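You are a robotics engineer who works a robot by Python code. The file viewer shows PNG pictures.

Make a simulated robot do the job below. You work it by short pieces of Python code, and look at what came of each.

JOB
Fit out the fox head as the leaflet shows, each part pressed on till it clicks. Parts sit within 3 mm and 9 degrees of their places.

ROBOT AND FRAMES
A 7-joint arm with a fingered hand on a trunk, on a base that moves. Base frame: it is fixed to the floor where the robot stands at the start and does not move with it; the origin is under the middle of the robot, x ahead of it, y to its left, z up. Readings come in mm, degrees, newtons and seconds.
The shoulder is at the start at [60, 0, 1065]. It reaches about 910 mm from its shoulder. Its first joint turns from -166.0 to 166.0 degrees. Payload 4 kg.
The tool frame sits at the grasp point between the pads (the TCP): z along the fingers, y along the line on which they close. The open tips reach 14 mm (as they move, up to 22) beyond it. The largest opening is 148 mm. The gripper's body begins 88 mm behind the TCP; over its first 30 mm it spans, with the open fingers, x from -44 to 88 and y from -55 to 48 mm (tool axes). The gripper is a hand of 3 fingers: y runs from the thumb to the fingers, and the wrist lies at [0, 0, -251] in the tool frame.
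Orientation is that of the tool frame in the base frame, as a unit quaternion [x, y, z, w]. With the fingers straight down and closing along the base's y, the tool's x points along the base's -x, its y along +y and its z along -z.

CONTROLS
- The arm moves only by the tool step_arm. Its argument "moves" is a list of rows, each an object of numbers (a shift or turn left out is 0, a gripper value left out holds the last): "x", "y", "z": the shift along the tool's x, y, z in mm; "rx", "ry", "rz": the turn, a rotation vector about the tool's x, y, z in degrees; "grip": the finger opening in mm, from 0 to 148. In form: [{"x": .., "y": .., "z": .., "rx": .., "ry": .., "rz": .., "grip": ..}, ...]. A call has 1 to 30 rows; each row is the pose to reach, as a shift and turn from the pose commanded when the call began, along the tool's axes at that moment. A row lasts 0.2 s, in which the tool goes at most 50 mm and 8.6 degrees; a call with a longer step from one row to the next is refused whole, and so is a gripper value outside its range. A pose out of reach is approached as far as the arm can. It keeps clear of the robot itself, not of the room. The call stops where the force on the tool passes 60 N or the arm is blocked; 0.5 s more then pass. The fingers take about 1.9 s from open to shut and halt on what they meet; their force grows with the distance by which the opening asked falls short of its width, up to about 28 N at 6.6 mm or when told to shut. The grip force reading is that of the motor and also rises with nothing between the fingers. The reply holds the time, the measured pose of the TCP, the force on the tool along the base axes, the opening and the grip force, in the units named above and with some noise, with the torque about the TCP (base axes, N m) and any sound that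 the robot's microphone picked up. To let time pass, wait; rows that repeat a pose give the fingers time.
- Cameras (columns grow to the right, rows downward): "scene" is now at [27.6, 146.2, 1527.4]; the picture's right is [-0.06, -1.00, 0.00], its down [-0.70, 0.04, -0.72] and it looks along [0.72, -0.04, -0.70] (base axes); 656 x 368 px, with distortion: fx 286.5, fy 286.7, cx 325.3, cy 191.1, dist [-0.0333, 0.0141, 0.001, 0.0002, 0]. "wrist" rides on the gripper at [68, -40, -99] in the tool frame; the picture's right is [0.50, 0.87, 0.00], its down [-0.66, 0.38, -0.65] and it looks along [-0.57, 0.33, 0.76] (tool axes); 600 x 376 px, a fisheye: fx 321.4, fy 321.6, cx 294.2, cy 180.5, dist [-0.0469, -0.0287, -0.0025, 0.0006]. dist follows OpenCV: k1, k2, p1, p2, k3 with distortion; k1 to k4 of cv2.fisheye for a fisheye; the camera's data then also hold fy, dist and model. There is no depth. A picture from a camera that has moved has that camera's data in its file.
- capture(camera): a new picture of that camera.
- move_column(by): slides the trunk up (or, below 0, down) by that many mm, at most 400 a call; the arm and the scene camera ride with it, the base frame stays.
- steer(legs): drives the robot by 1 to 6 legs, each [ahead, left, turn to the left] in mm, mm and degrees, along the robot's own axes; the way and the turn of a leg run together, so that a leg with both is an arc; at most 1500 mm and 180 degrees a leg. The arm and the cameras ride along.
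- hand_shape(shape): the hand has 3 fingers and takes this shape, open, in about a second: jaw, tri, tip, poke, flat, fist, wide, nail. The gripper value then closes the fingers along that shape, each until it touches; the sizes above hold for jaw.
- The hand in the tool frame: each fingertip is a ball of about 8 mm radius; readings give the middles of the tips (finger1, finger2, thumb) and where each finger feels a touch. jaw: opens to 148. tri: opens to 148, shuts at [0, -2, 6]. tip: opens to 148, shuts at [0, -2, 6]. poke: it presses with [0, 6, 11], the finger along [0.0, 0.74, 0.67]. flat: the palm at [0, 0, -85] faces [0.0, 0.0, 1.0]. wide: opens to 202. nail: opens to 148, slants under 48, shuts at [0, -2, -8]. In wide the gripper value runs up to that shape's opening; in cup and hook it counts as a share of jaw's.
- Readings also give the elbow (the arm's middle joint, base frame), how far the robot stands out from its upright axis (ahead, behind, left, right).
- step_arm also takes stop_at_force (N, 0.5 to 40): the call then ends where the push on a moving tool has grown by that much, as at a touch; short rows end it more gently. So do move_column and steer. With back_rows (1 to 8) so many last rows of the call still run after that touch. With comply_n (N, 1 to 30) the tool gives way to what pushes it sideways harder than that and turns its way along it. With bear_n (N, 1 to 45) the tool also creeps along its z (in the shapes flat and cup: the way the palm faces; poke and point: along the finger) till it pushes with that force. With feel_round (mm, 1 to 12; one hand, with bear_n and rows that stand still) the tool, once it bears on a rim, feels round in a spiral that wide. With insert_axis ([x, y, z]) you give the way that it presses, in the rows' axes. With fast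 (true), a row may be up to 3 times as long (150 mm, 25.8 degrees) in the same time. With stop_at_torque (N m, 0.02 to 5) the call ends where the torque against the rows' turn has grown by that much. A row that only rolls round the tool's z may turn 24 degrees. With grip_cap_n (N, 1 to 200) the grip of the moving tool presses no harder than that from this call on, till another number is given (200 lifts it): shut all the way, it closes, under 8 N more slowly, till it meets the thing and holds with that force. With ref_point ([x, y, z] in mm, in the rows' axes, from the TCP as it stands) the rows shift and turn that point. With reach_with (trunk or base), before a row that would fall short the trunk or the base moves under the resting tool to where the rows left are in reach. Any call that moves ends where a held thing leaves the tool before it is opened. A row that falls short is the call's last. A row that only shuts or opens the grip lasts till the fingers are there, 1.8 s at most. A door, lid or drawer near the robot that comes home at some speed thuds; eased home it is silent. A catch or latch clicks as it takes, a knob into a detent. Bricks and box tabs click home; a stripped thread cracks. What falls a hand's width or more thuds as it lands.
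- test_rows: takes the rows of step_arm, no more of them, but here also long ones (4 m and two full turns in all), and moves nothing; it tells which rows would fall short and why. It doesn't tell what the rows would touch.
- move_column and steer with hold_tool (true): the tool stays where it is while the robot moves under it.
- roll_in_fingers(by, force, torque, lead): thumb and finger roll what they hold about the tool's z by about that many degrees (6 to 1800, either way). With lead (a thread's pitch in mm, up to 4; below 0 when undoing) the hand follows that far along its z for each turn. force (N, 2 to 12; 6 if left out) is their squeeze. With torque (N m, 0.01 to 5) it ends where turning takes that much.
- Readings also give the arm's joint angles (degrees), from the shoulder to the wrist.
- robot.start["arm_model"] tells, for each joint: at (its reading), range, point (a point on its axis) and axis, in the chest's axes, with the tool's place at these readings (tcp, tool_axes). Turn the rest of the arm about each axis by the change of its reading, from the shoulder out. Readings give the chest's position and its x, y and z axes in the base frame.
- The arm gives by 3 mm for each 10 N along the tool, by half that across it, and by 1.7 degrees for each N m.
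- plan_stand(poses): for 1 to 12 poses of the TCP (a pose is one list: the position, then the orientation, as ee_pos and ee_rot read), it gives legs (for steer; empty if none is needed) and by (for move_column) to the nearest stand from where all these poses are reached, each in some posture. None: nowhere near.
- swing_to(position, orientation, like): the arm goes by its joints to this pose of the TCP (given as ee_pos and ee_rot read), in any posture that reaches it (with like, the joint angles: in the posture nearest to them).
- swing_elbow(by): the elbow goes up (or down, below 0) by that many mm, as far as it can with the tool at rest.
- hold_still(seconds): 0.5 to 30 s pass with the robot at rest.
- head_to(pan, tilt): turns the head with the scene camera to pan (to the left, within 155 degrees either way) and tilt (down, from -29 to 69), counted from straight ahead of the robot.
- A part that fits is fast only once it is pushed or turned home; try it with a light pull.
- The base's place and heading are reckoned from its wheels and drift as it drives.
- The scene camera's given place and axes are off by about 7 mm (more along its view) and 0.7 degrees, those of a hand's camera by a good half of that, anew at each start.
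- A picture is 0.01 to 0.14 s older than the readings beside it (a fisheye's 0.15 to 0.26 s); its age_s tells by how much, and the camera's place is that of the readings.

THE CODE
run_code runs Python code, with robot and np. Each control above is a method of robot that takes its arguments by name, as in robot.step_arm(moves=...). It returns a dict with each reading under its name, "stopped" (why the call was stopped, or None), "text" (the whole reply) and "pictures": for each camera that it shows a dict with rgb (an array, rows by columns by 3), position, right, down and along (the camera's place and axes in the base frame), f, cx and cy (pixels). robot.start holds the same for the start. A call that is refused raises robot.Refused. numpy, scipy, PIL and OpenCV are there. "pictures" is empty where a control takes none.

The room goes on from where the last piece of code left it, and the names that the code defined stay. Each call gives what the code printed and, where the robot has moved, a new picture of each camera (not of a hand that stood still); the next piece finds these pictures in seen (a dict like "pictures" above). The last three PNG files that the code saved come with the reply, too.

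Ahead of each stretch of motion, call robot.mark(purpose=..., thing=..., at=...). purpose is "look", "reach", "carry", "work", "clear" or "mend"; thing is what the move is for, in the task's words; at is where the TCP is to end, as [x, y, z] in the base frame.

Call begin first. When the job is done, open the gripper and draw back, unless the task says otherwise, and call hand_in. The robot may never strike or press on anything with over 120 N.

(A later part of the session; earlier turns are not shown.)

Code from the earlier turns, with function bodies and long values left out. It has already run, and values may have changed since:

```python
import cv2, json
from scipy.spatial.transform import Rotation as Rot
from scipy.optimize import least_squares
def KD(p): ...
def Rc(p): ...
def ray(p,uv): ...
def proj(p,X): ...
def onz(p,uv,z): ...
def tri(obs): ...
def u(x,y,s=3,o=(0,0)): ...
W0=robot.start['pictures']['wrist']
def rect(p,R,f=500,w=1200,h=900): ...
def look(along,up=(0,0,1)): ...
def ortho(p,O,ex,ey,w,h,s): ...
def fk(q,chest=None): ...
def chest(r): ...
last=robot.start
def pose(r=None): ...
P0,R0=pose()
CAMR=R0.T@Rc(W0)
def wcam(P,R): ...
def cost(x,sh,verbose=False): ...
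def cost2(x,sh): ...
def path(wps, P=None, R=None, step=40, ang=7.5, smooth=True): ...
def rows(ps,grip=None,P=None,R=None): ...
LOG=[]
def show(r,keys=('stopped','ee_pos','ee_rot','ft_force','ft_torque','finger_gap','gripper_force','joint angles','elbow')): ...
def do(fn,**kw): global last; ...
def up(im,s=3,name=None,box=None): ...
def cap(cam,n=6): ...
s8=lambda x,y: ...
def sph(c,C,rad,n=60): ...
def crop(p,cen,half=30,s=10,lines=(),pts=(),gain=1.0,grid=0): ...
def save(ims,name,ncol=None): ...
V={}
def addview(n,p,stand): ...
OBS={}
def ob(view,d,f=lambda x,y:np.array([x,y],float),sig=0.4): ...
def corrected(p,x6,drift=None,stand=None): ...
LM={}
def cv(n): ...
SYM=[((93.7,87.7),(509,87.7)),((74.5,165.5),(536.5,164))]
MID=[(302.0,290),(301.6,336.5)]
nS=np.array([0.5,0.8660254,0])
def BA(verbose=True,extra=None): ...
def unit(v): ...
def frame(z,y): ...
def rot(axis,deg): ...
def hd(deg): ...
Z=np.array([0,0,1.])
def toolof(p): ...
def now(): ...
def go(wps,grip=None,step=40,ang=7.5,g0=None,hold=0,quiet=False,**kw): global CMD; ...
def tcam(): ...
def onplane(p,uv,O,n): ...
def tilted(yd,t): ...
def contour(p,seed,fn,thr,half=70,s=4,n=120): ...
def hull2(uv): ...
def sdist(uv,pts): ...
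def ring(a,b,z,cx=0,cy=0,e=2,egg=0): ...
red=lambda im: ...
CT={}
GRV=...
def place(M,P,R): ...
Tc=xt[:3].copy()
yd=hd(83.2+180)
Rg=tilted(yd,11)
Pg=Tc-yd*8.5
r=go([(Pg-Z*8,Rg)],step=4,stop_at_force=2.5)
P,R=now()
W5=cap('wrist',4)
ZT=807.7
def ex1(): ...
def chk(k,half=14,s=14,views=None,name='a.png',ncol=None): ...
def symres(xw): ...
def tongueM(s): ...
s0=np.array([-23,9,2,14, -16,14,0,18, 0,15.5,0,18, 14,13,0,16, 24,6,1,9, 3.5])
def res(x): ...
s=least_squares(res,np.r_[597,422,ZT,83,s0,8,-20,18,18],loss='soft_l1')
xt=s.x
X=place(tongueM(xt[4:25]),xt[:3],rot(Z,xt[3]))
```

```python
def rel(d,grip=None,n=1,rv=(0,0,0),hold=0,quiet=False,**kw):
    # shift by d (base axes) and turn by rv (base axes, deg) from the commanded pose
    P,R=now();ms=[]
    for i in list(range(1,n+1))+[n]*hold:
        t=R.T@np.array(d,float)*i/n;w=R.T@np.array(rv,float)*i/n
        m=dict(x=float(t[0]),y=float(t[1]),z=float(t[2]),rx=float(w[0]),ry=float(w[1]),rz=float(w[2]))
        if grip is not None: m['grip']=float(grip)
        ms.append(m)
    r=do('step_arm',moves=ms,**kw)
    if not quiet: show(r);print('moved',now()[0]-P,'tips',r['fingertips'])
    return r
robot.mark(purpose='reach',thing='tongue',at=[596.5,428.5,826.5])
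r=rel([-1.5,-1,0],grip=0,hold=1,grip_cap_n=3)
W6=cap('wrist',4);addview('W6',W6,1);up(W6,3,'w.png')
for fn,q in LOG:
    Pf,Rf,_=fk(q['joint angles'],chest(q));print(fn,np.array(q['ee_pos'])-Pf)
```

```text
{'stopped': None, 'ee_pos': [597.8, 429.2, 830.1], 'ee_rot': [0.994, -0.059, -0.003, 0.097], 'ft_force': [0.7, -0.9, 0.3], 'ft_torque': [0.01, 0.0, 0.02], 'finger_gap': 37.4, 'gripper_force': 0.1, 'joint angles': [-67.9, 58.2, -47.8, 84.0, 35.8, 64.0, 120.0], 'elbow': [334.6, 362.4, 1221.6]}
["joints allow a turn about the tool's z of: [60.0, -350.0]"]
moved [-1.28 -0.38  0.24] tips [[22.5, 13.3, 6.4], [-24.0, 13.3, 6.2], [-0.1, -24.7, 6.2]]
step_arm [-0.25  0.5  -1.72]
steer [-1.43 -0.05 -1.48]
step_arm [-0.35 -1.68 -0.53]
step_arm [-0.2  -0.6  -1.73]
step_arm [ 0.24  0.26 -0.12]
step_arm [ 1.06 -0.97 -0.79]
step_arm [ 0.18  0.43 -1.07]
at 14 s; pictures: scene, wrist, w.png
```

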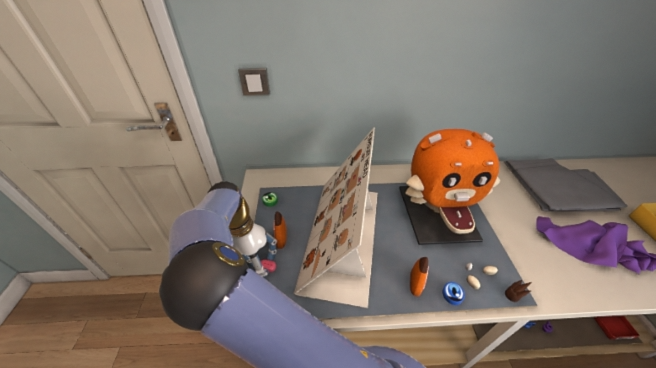

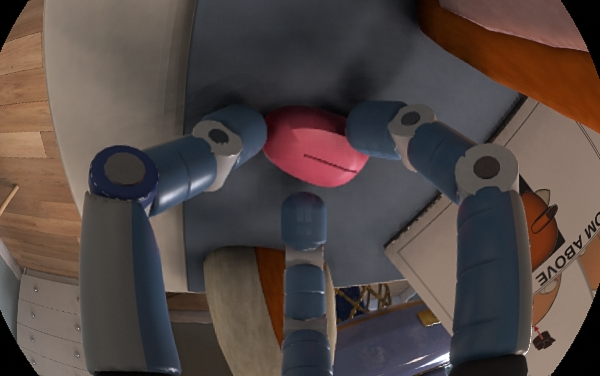

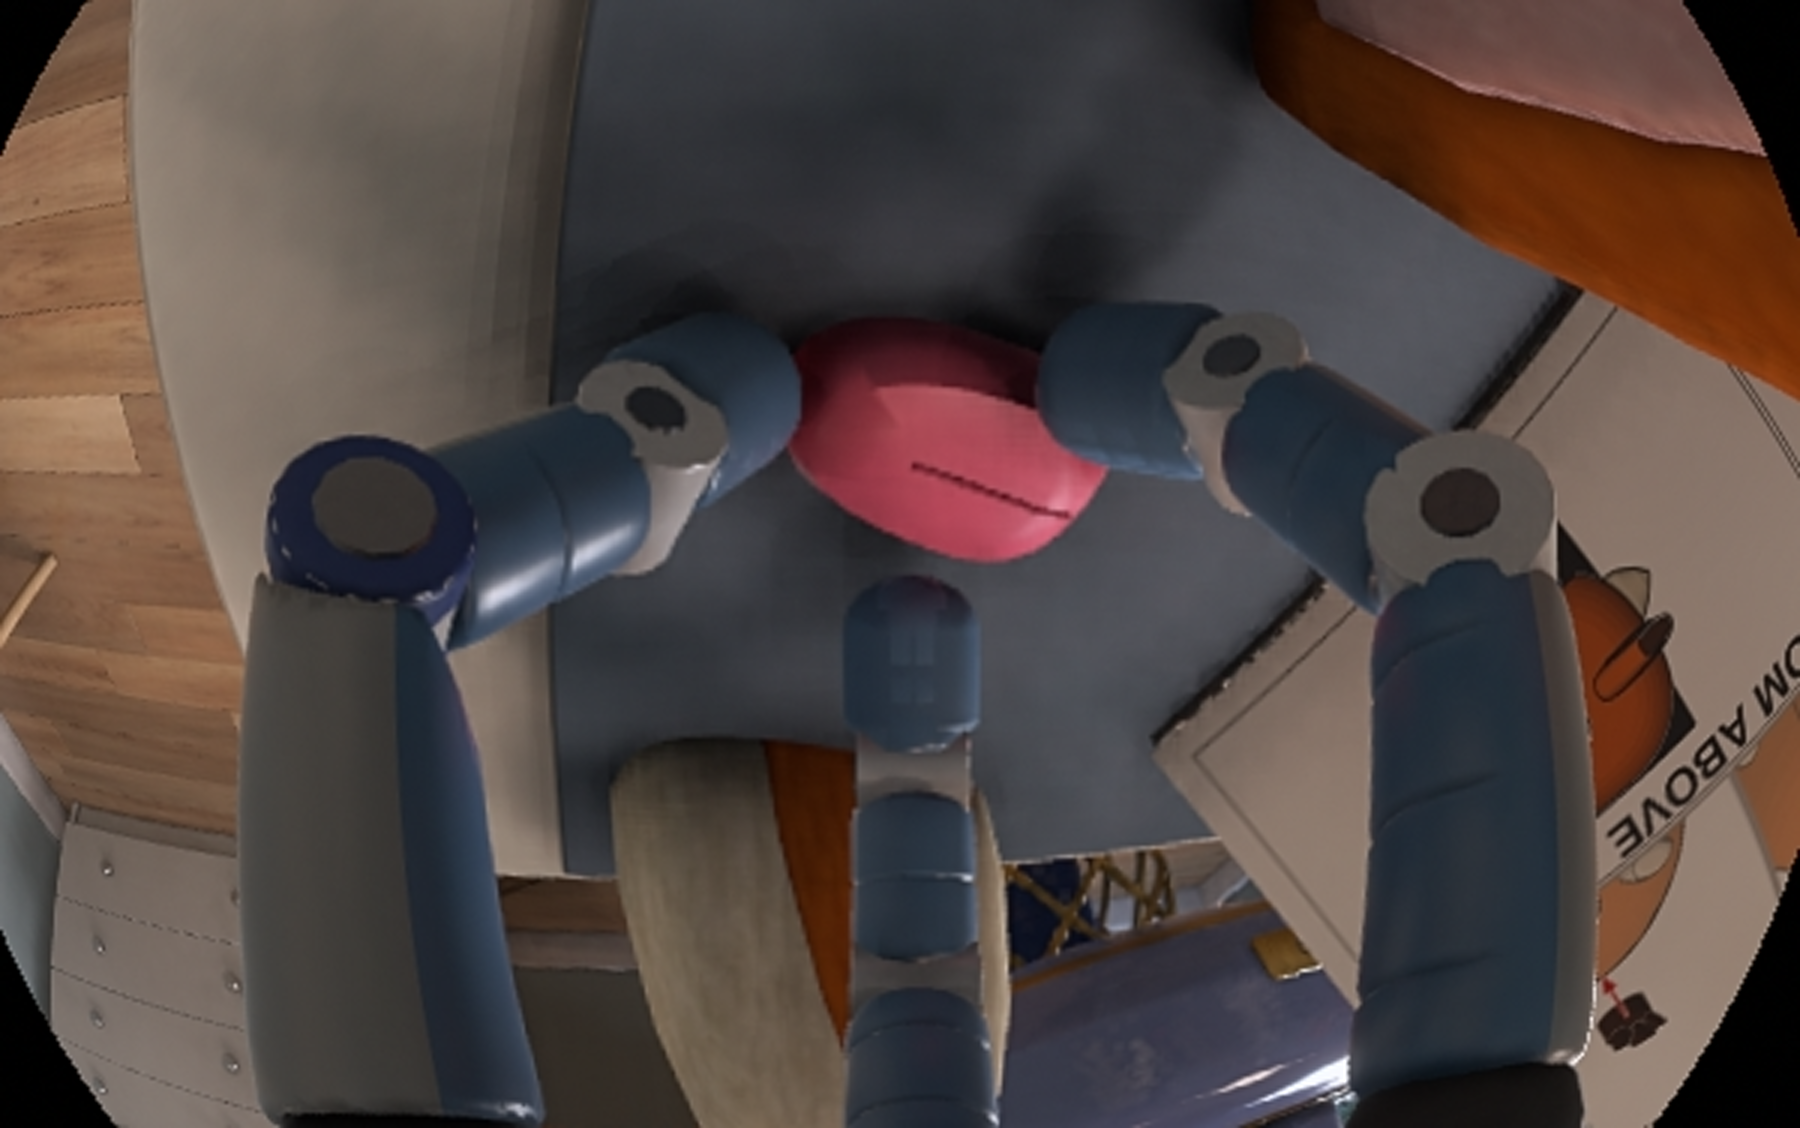

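```python
W7=cap('wrist',3);print(np.abs(W7['rgbf']-W6['rgbf']).mean(),W7['position']-W6['position'])
TIPS={'W2':np.array([[71.1,41.1,6.2],[-71.1,41.1,6.2],[0,-82.1,6.2]]),'W3':np.array([[43.1,24.8,6.2],[-43.0,24.9,6.3],[0,-49.5,6.1]]),'W4':np.array([[24.3,14.1,4],[-24.1,14,4.1],[0,-30.1,5.1]]),'W5':np.array([[30.8,17.8,6],[-30.8,17.8,6.1],[0,-35.8,6.2]]),'W6':np.array([[22.7,13.1,6.3],[-23.7,13.6,6.2],[0,-24.7,6.2]])}
c1=tcam();c0=corrected(wcam(np.zeros(3),np.eye(3)),np.array([-3.7,1.35,3.56,-.68,.08,.47]));c2=corrected(wcam(np.zeros(3),np.eye(3)),np.array([-3.7,0,0,-.5,.08,.47]))
ims=[]
for v in('W2','W3','W5','W6'):
  for t in TIPS[v]:
    ims.append(crop(V[v]['p'],proj(c1,t),30,7,[(proj(c1,sph(c1,t,9.5)),(0,255,0)),(proj(c0,sph(c0,t,9.5)),(255,255,0))],[],1.8,10))
save(ims,'a.png',3)
```

```text
5.105218 [ 0. -0. -0.]
at 14 s; pictures: a.png
```

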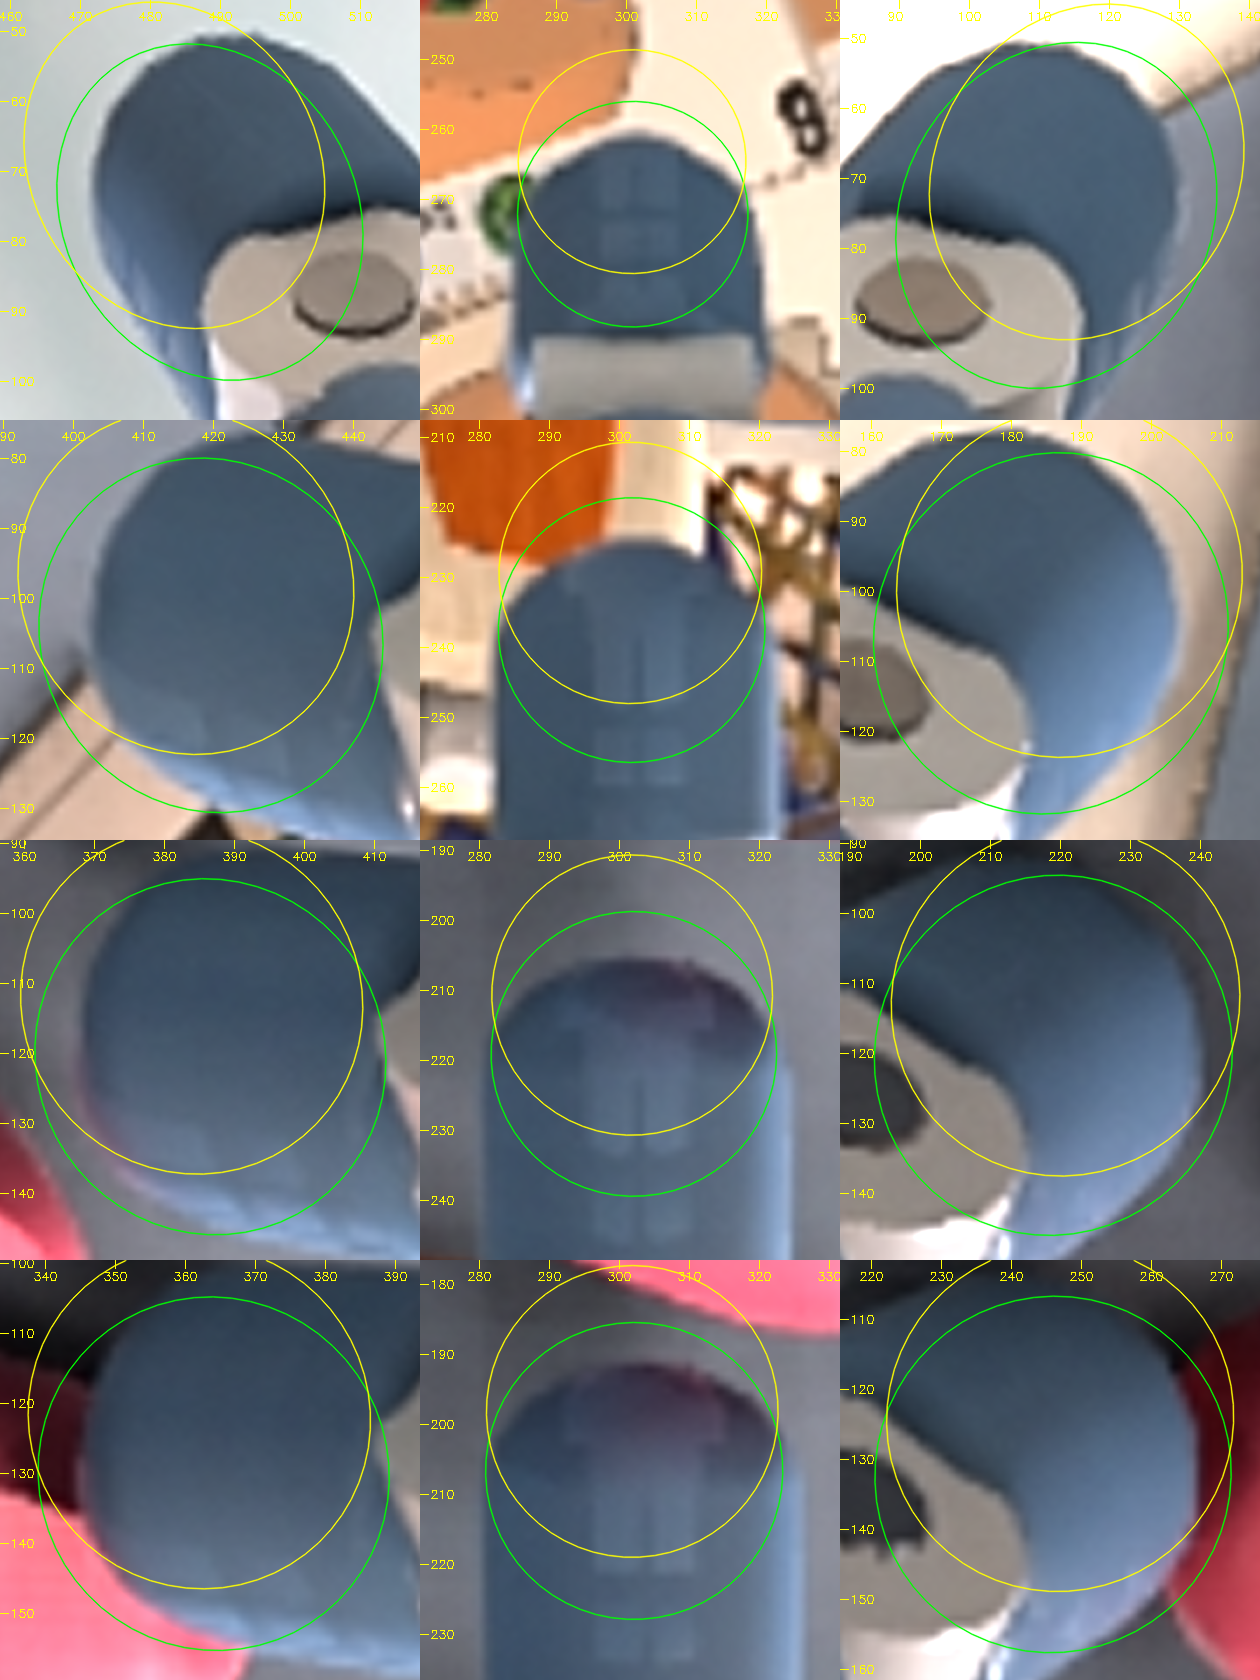

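```python
r=rel([0,0,-2.3],grip=0,hold=4,grip_cap_n=5)
W6=cap('wrist',4);addview('W6',W6,1);up(W6,3,'w.png')
```

```text
{'stopped': None, 'ee_pos': [597.2, 429.8, 828.1], 'ee_rot': [0.994, -0.058, -0.003, 0.097], 'ft_force': [0.9, 0.5, 2.5], 'ft_torque': [-0.05, -0.02, 0.0], 'finger_gap': 24.2, 'gripper_force': 5.1, 'joint angles': [-67.9, 58.4, -47.7, 83.8, 35.8, 63.9, 120.1], 'elbow': [333.8, 359.6, 1217.7]}
['mean force: [0.39, 0.03, 2.76]', 'touch: [[13.7, 12.2, 12.8], [-14.8, 11.3, 13.6], [0.9, -11.4, 8.1]]', "joints allow a turn about the tool's z of: [60.0, -350.0]"]
moved [ 0.38  0.97 -1.11] tips [[19.2, 10.2, 5.6], [-19.2, 9.6, 4.8], [0.9, -17.1, 5.5]]
at 15 s; pictures: scene, wrist, w.png
```

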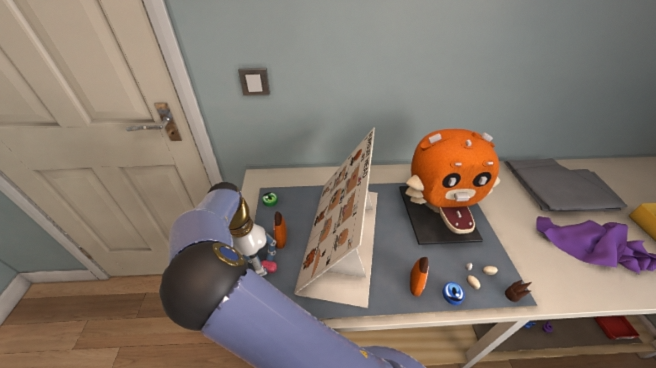

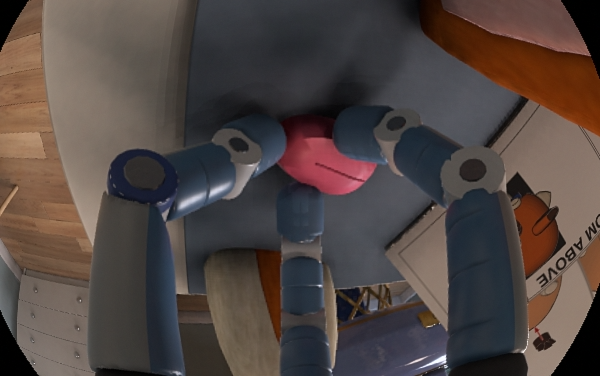

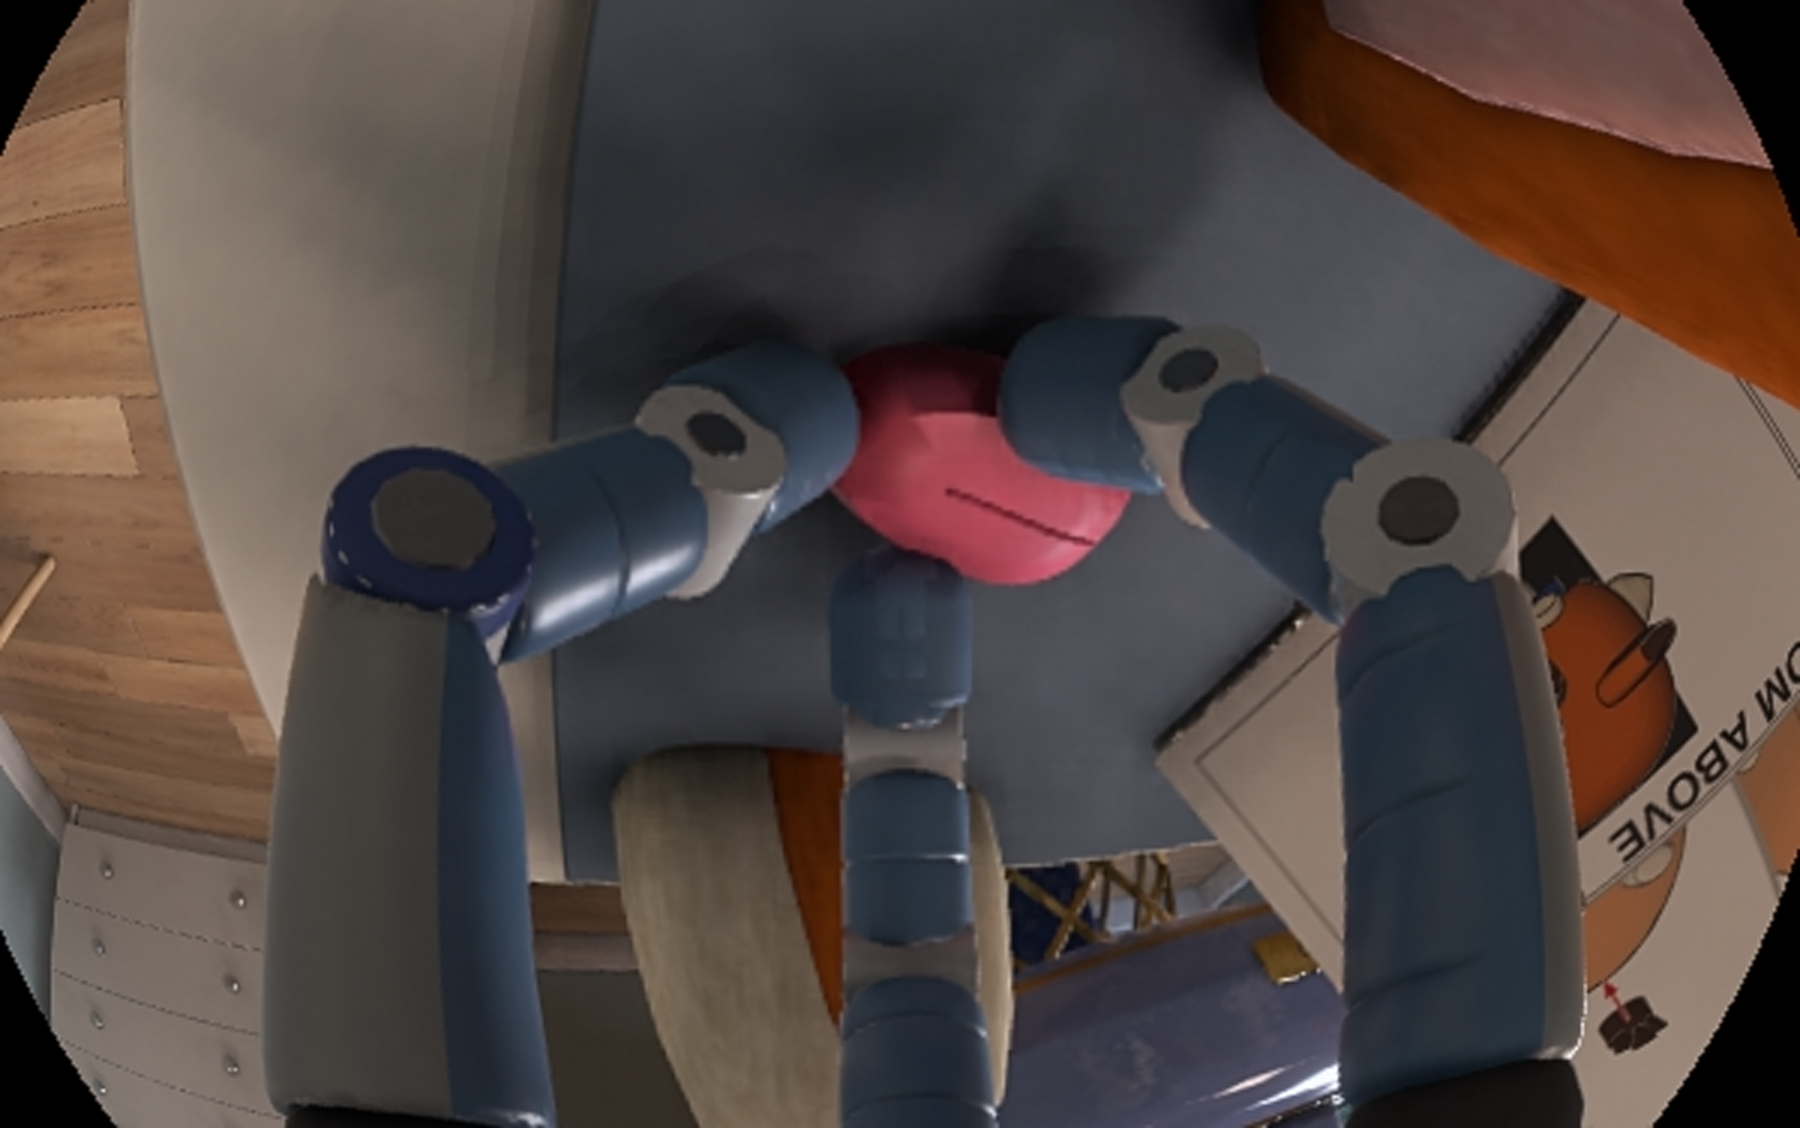

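```python
robot.mark(purpose='mend',thing='tongue',at=[596.8,427.5,825.5])
P,R=now();Rg=tilted(hd(264),6)
rv=np.degrees(Rot.from_matrix(Rg@R.T).as_rotvec());print(rv)
r=rel([-0.5,-2.0,0.3],grip=38,n=2,rv=rv,hold=1,grip_cap_n=12)
r=rel([0,0,-6],n=3,stop_at_force=2.5)
P,R=now();print(P,np.array(r['fingertips'])@R.T+P)
```

```text
[ 5.12 -0.28  0.56]
{'stopped': None, 'ee_pos': [596.6, 427.6, 828.5], 'ee_rot': [0.997, -0.056, -0.004, 0.05], 'ft_force': [0.4, -0.4, 0.8], 'ft_torque': [-0.01, -0.02, 0.01], 'finger_gap': 37.8, 'gripper_force': 0.1, 'joint angles': [-67.0, 54.7, -46.0, 89.7, 39.0, 58.1, 115.3], 'elbow': [333.4, 351.4, 1238.8]}
["joints allow a turn about the tool's z of: [70.0, -350.0]"]
moved [-2.3  -3.37 -0.27] tips [[24.7, 13.6, 5.8], [-24.3, 14.4, 6.7], [-0.3, -26.3, 6.0]]
{'stopped': "stopped in row 3: the force on the tool changed by as much as was asked; the commanded pose now lies on the row's line, as far along as the tool got", 'ee_pos': [596.4, 426.1, 826.4], 'ee_rot': [0.997, -0.056, -0.004, 0.05], 'ft_force': [-0.1, 0.2, 0.9], 'ft_torque': [0.05, 0.02, -0.01], 'finger_gap': 37.2, 'gripper_force': 0.2, 'joint angles': [-66.9, 54.7, -45.8, 89.8, 39.0, 57.9, 115.2], 'elbow': [336.6, 350.4, 1236.8]}
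['touch: [-, -, [0.5, -29.8, 15.2]]', "joints allow a turn about the tool's z of: [70.0, -350.0]", "stopped in row 3: the force on the tool changed by as much as was asked; the commanded pose now lies on the row's line, as far along as the tool got"]
moved [ 1.48 -0.23 -2.42] tips [[22.9, 14.1, 6.1], [-24.3, 14.4, 6.7], [-0.3, -26.3, 6.0]]
[596.55 426.49 826.28] [[617.66 409.39 821.57]
 [570.71 414.29 821.14]
 [599.07 451.93 817.67]]
at 17 s; pictures: scene, wrist
```

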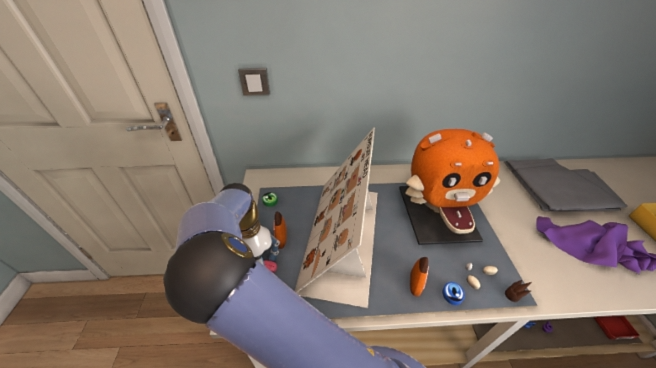

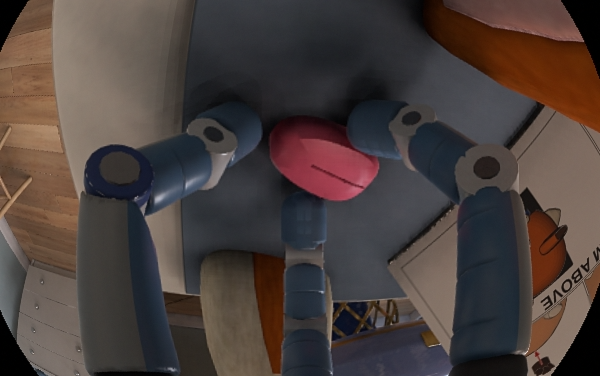

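```python
W7=cap('wrist',4);addview('W7',W7,1);W7['r']=last
robot.mark(purpose='reach',thing='tongue',at=[596.5,426.3,826])
r=rel([0,0,-0.3],grip=0,hold=3,grip_cap_n=12)
W8=cap('wrist',4);addview('W8',W8,1);W8['r']=last;up(W8,3,'w.png')
```

```text
{'stopped': None, 'ee_pos': [596.6, 426.4, 827.3], 'ee_rot': [0.997, -0.055, -0.003, 0.051], 'ft_force': [0.4, 0.4, 3.9], 'ft_torque': [-0.02, 0.02, 0.02], 'finger_gap': 26.1, 'gripper_force': 4.8, 'joint angles': [-66.9, 54.8, -45.9, 89.6, 38.9, 58.2, 115.4], 'elbow': [336.6, 350.4, 1236.8]}
['mean force: [0.09, 1.09, 3.87]', 'touch: [[15.2, 9.9, 8.4], [-14.3, 10.3, 10.7], [1.7, -13.1, 6.9]]', "joints allow a turn about the tool's z of: [70.0, -350.0]"]
moved [-1.69  0.32  0.07] tips [[19.4, 9.7, 5.8], [-19.6, 8.8, 4.2], [-0.4, -18.4, 5.3]]
at 19 s; pictures: scene, wrist, w.png
```

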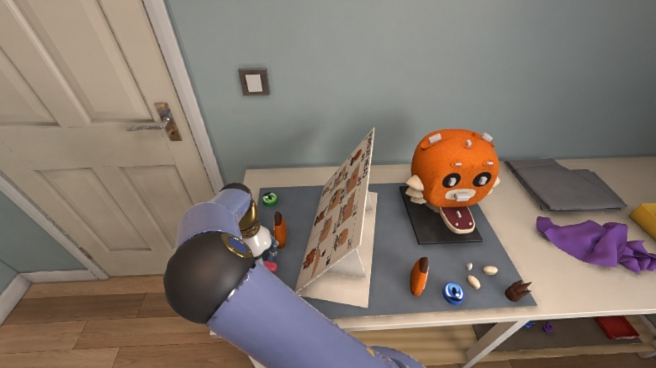

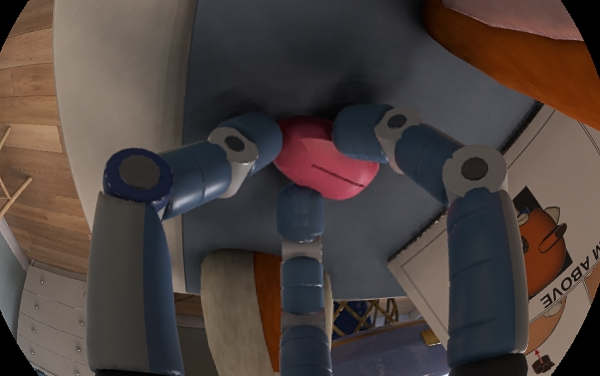

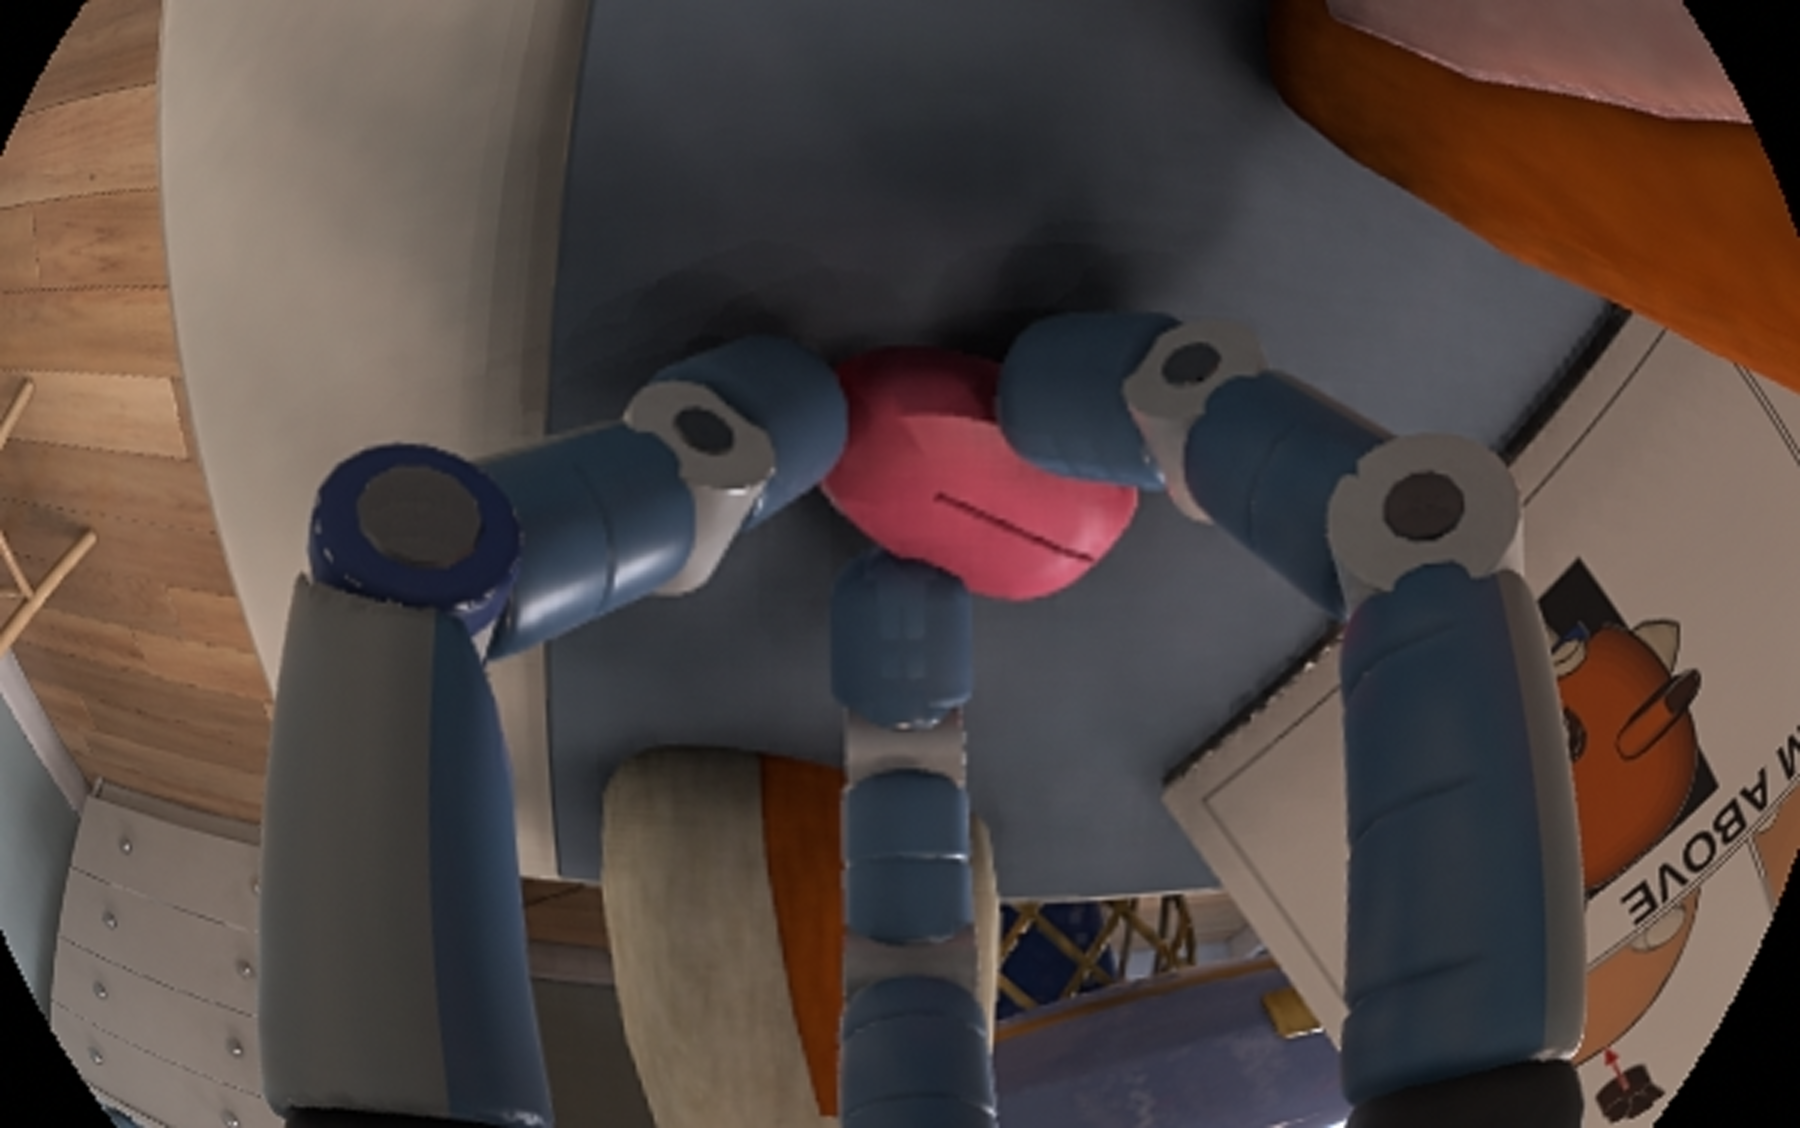

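```python
robot.mark(purpose='carry',thing='tongue',at=[596.5,426.3,856])
P,R=now()
ms=[dict(zip('xyz',map(float,R.T@(Z*h)))) for h in (0,1,3,8,16,30)]
r=do('step_arm',moves=ms);show(r);print(r['fingertips'])
W9=cap('wrist',4);addview('W9',W9,1);W9['r']=last
save([crop(p,(315,155),75,6,gain=1.3,grid=10) for p in (W8,W9)],'a.png')
```

```text
{'stopped': None, 'ee_pos': [596.1, 426.5, 856.2], 'ee_rot': [0.997, -0.055, -0.003, 0.05], 'ft_force': [-0.2, 0.1, 0.7], 'ft_torque': [0.02, 0.04, 0.03], 'finger_gap': 25.4, 'gripper_force': 4.5, 'joint angles': [-67.8, 52.0, -47.4, 89.2, 37.0, 60.8, 116.3], 'elbow': [329.6, 344.4, 1251.9]}
['touch: [[13.5, 10.7, 13.1], [-14.6, 10.5, 13.4], [-0.5, -11.2, 8.4]]', "joints allow a turn about the tool's z of: [70.0, -350.0]"]
[[18.3, 7.6, 5.3], [-19.7, 8.5, 6.3], [-1.0, -16.0, 3.6]]
at 20 s; pictures: scene, wrist, a.png
```

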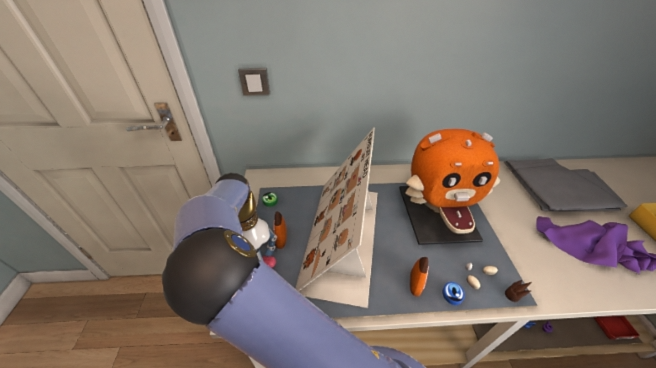

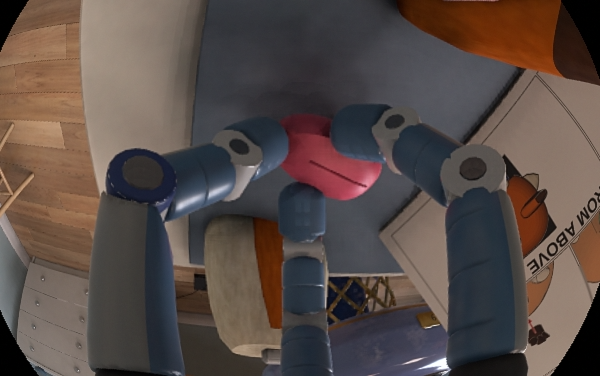

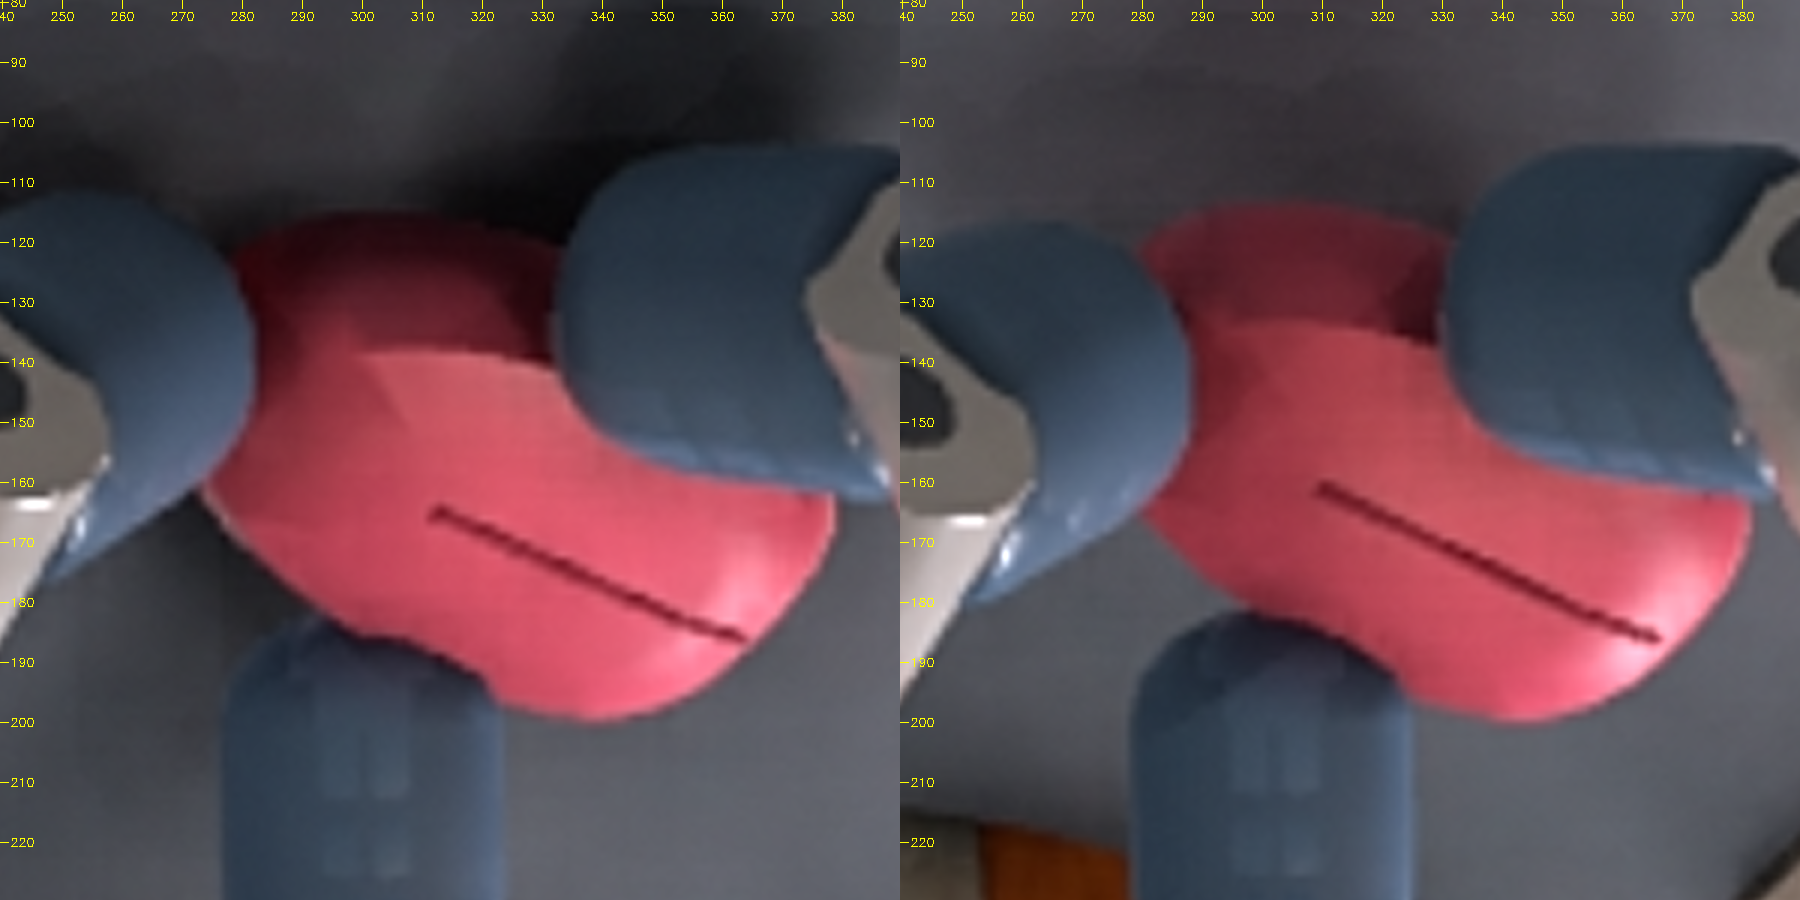

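```python
r=do('hold_still',seconds=1.5);show(r);print(r['fingertips'])
W10=cap('wrist',4);addview('W10',W10,1);W10['r']=last
save([crop(p,(315,155),75,6,gain=1.3,grid=10) for p in (W9,W10)],'a.png')
```

```text
{'stopped': None, 'ee_pos': [596.0, 426.4, 856.0], 'ee_rot': [0.997, -0.055, -0.003, 0.05], 'ft_force': [-0.4, 0.1, -0.2], 'ft_torque': [0.0, -0.02, -0.02], 'finger_gap': 25.6, 'gripper_force': 5.4, 'joint angles': [-67.7, 52.1, -47.4, 89.2, 37.0, 60.9, 116.3], 'elbow': [329.6, 344.4, 1251.9]}
['mean force: [-0.02, 0.05, -0.03]', 'touch: [[14.4, 11.4, 13.3], [-14.9, 10.3, 12.4], [-0.3, -12.0, 10.3]]']
[[18.8, 7.7, 4.7], [-19.7, 8.5, 6.3], [-1.0, -16.0, 3.6]]
at 22 s; pictures: scene, wrist, a.png
```

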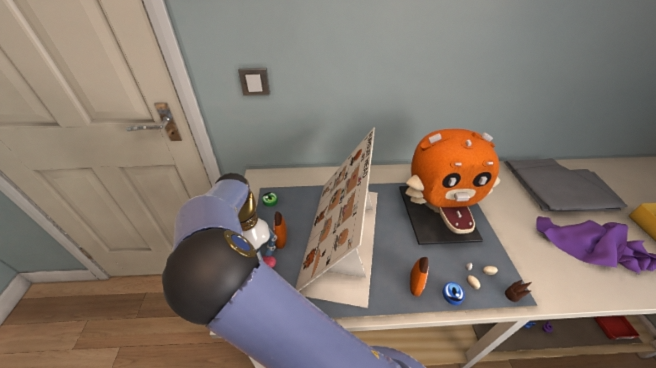

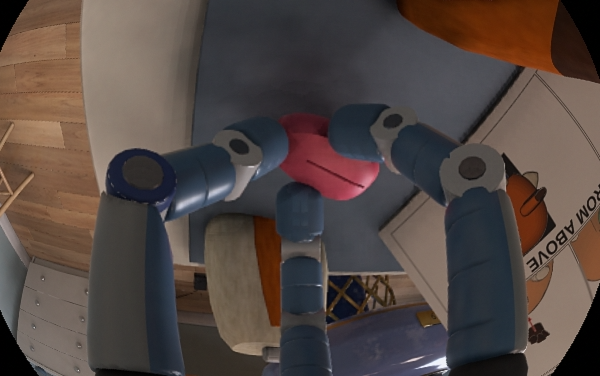

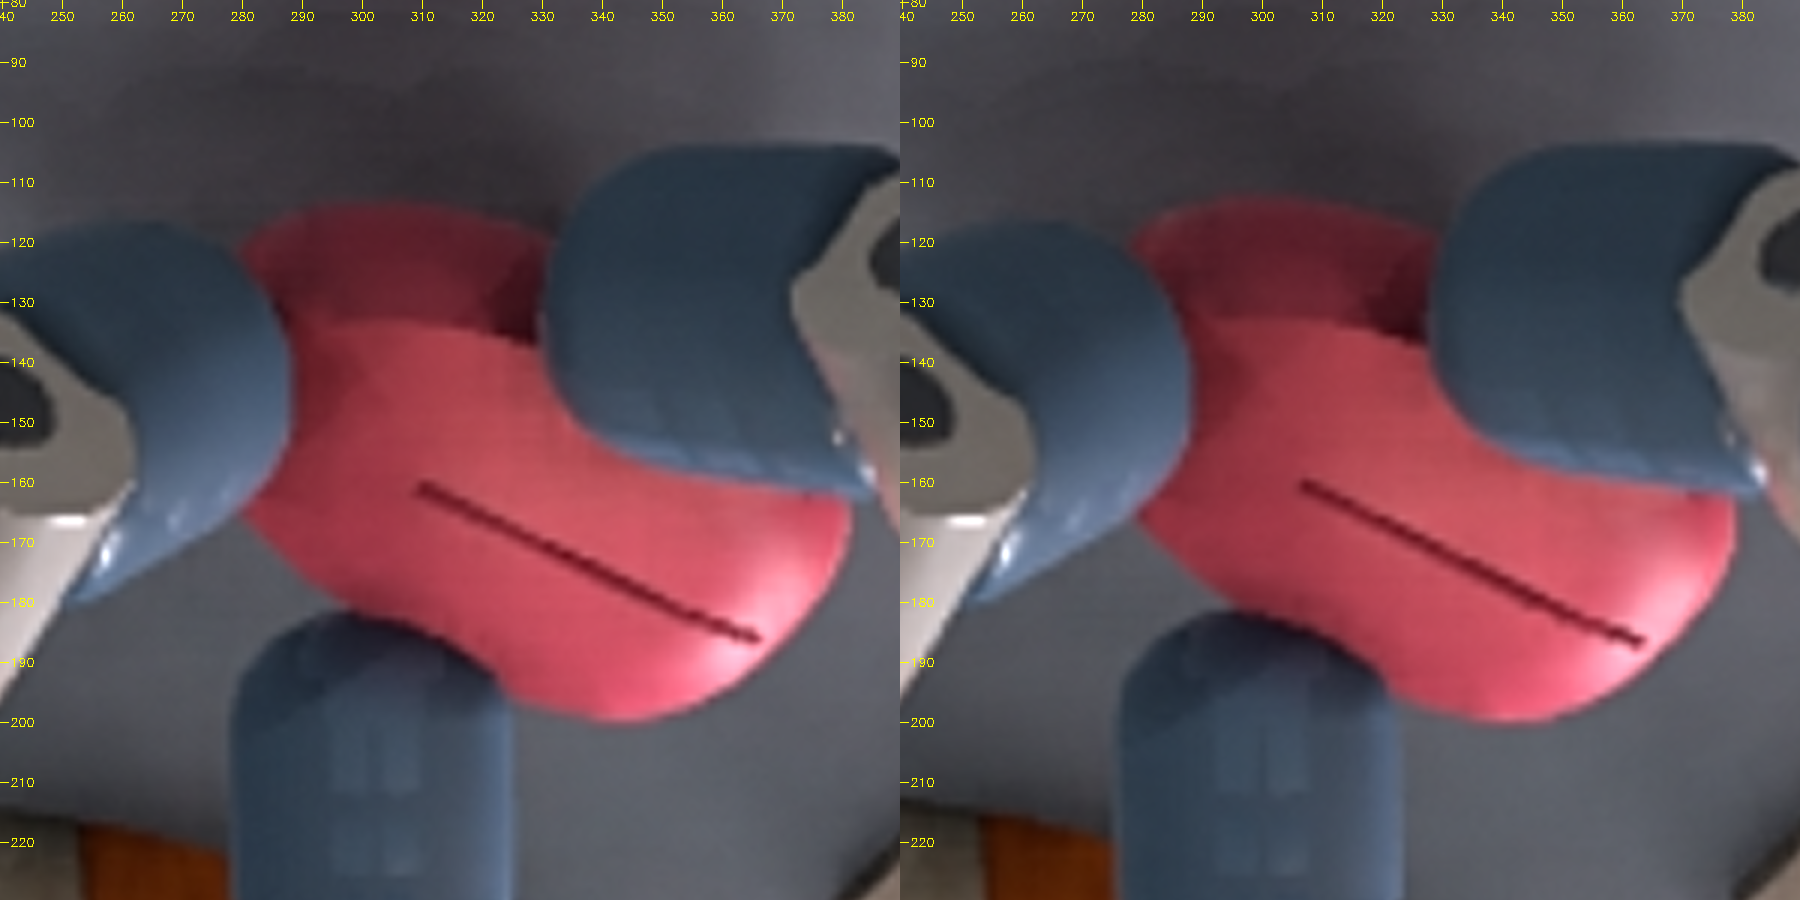

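```python
print([(i,f,q['ee_pos']) for i,(f,q) in enumerate(LOG)])
pairs={'W1':0,'W2':1,'W3':2,'W4':3,'W5':5,'W6':7,'W7':9,'W8':10,'W9':11,'W10':12}
offs=[R0.T@(W0['position']-P0)]
for v,i in pairs.items():
    p=V[v]['p'];R=Rc(p)@CAMR.T;offs.append(R.T@(p['position']-LOG[i][1]['ee_pos']))
offs=np.array(offs);print(offs,offs.mean(0),offs.std(0))
```

```text
[(0, 'step_arm', [629.5, 330.1, 1094.1]), (1, 'steer', [748.4, 491.7, 1095.1]), (2, 'step_arm', [597.3, 451.9, 929.2]), (3, 'step_arm', [601.8, 437.3, 873.8]), (4, 'step_arm', [597.1, 432.2, 841.3]), (5, 'step_arm', [599.4, 429.5, 830.9]), (6, 'step_arm', [597.8, 429.2, 830.1]), (7, 'step_arm', [597.2, 429.8, 828.1]), (8, 'step_arm', [596.6, 427.6, 828.5]), (9, 'step_arm', [596.4, 426.1, 826.4]), (10, 'step_arm', [596.6, 426.4, 827.3]), (11, 'step_arm', [596.1, 426.5, 856.2]), (12, 'hold_still', [596.0, 426.4, 856.0])]
[[  68.2   -40.2   -99.26]
 [  69.45  -38.65 -100.87]
 [  68.64  -39.39 -100.24]
 [  67.77  -40.4   -99.2 ]
 [  66.88  -38.64 -100.33]
 [  67.27  -39.68  -98.85]
 [  68.54  -39.75 -100.82]
 [  68.5   -40.03  -99.83]
 [  66.62  -39.92  -98.99]
 [  66.7   -40.5   -98.95]
 [  66.7   -40.61  -98.97]] [ 67.75 -39.8  -99.66] [0.93 0.65 0.74]
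at 22 s; pictures: none, as the robot has not moved
```

```python
def gray(p): 
    g=p['rgbf'].mean(-1);return g/g.mean()
def track(a,b,uv,h=9,init=None):
    A=gray(a).astype(np.float32);B=gray(b).astype(np.float32);uv=np.array(uv,float)
    T=cv2.getRectSubPix(A,(2*h+1,2*h+1),tuple(uv));T=(T-T.mean())/T.std()
    def f(d):
        I=cv2.getRectSubPix(B,(2*h+1,2*h+1),tuple(d));return ((I-I.mean())/I.std()-T).ravel()
    s=least_squares(f,uv if init is None else init,diff_step=1e-3/3,x_scale=1);return s.x,np.sqrt(2*s.cost/T.size)
for a,b in (('W7','W8'),('W9','W10'),('W5','W6')):
    print(a,b,'cam moved',V[b]['p']['position']-V[a]['p']['position'],'ee moved',np.array(LOG[pairs[b]][1]['ee_pos'])-LOG[pairs[a]][1]['ee_pos'])
    for nm,X in (('fr',LM['fr']),('mat',LM['matNL']),('ear',onz(cv(a),(424,22) if a!='W9' else (404,12),ZT))):
        ua=proj(cv(a),X);ub,e=track(V[a]['p'],V[b]['p'],ua)
        print('  ',nm,'seen',ub-ua,round(e,2),'predicted by camera pose',proj(cv(b),X)-ua)
```

```text
W7 W8 cam moved [-1.7  0.5  0. ] ee moved [0.2 0.3 0.9]
   fr seen [-0.14 -1.37] 0.31 predicted by camera pose [ 1.72 -1.61]
   mat seen [ 0.26 -0.97] 0.15 predicted by camera pose [ 0.58 -0.84]
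   ear seen [0.11 0.02] 0.15 predicted by camera pose [ 2.46 -3.11]
W9 W10 cam moved [ 0.   0.1 -0.3] ee moved [-0.1 -0.1 -0.2]
   fr seen [-0.25 -1.55] 0.14 predicted by camera pose [ 0.13 -0.08]
   mat seen [ 0.13 -1.25] 0.2 predicted by camera pose [0.02 0.03]
   ear seen [ 0.04 -0.38] 0.14 predicted by camera pose [ 0.23 -0.15]
W5 W6 cam moved [-1.   0.8 -0.9] ee moved [-2.2  0.3 -2.8]
   fr seen [0.71 1.36] 0.32 predicted by camera pose [1.59 0.23]
   mat seen [-0.25  1.5 ] 0.26 predicted by camera pose [0.75 0.8 ]
   ear seen [ 4.68 -0.62] 0.5 predicted by camera pose [ 2.96 -0.34]
at 22 s; pictures: none, as the robot has not moved
```

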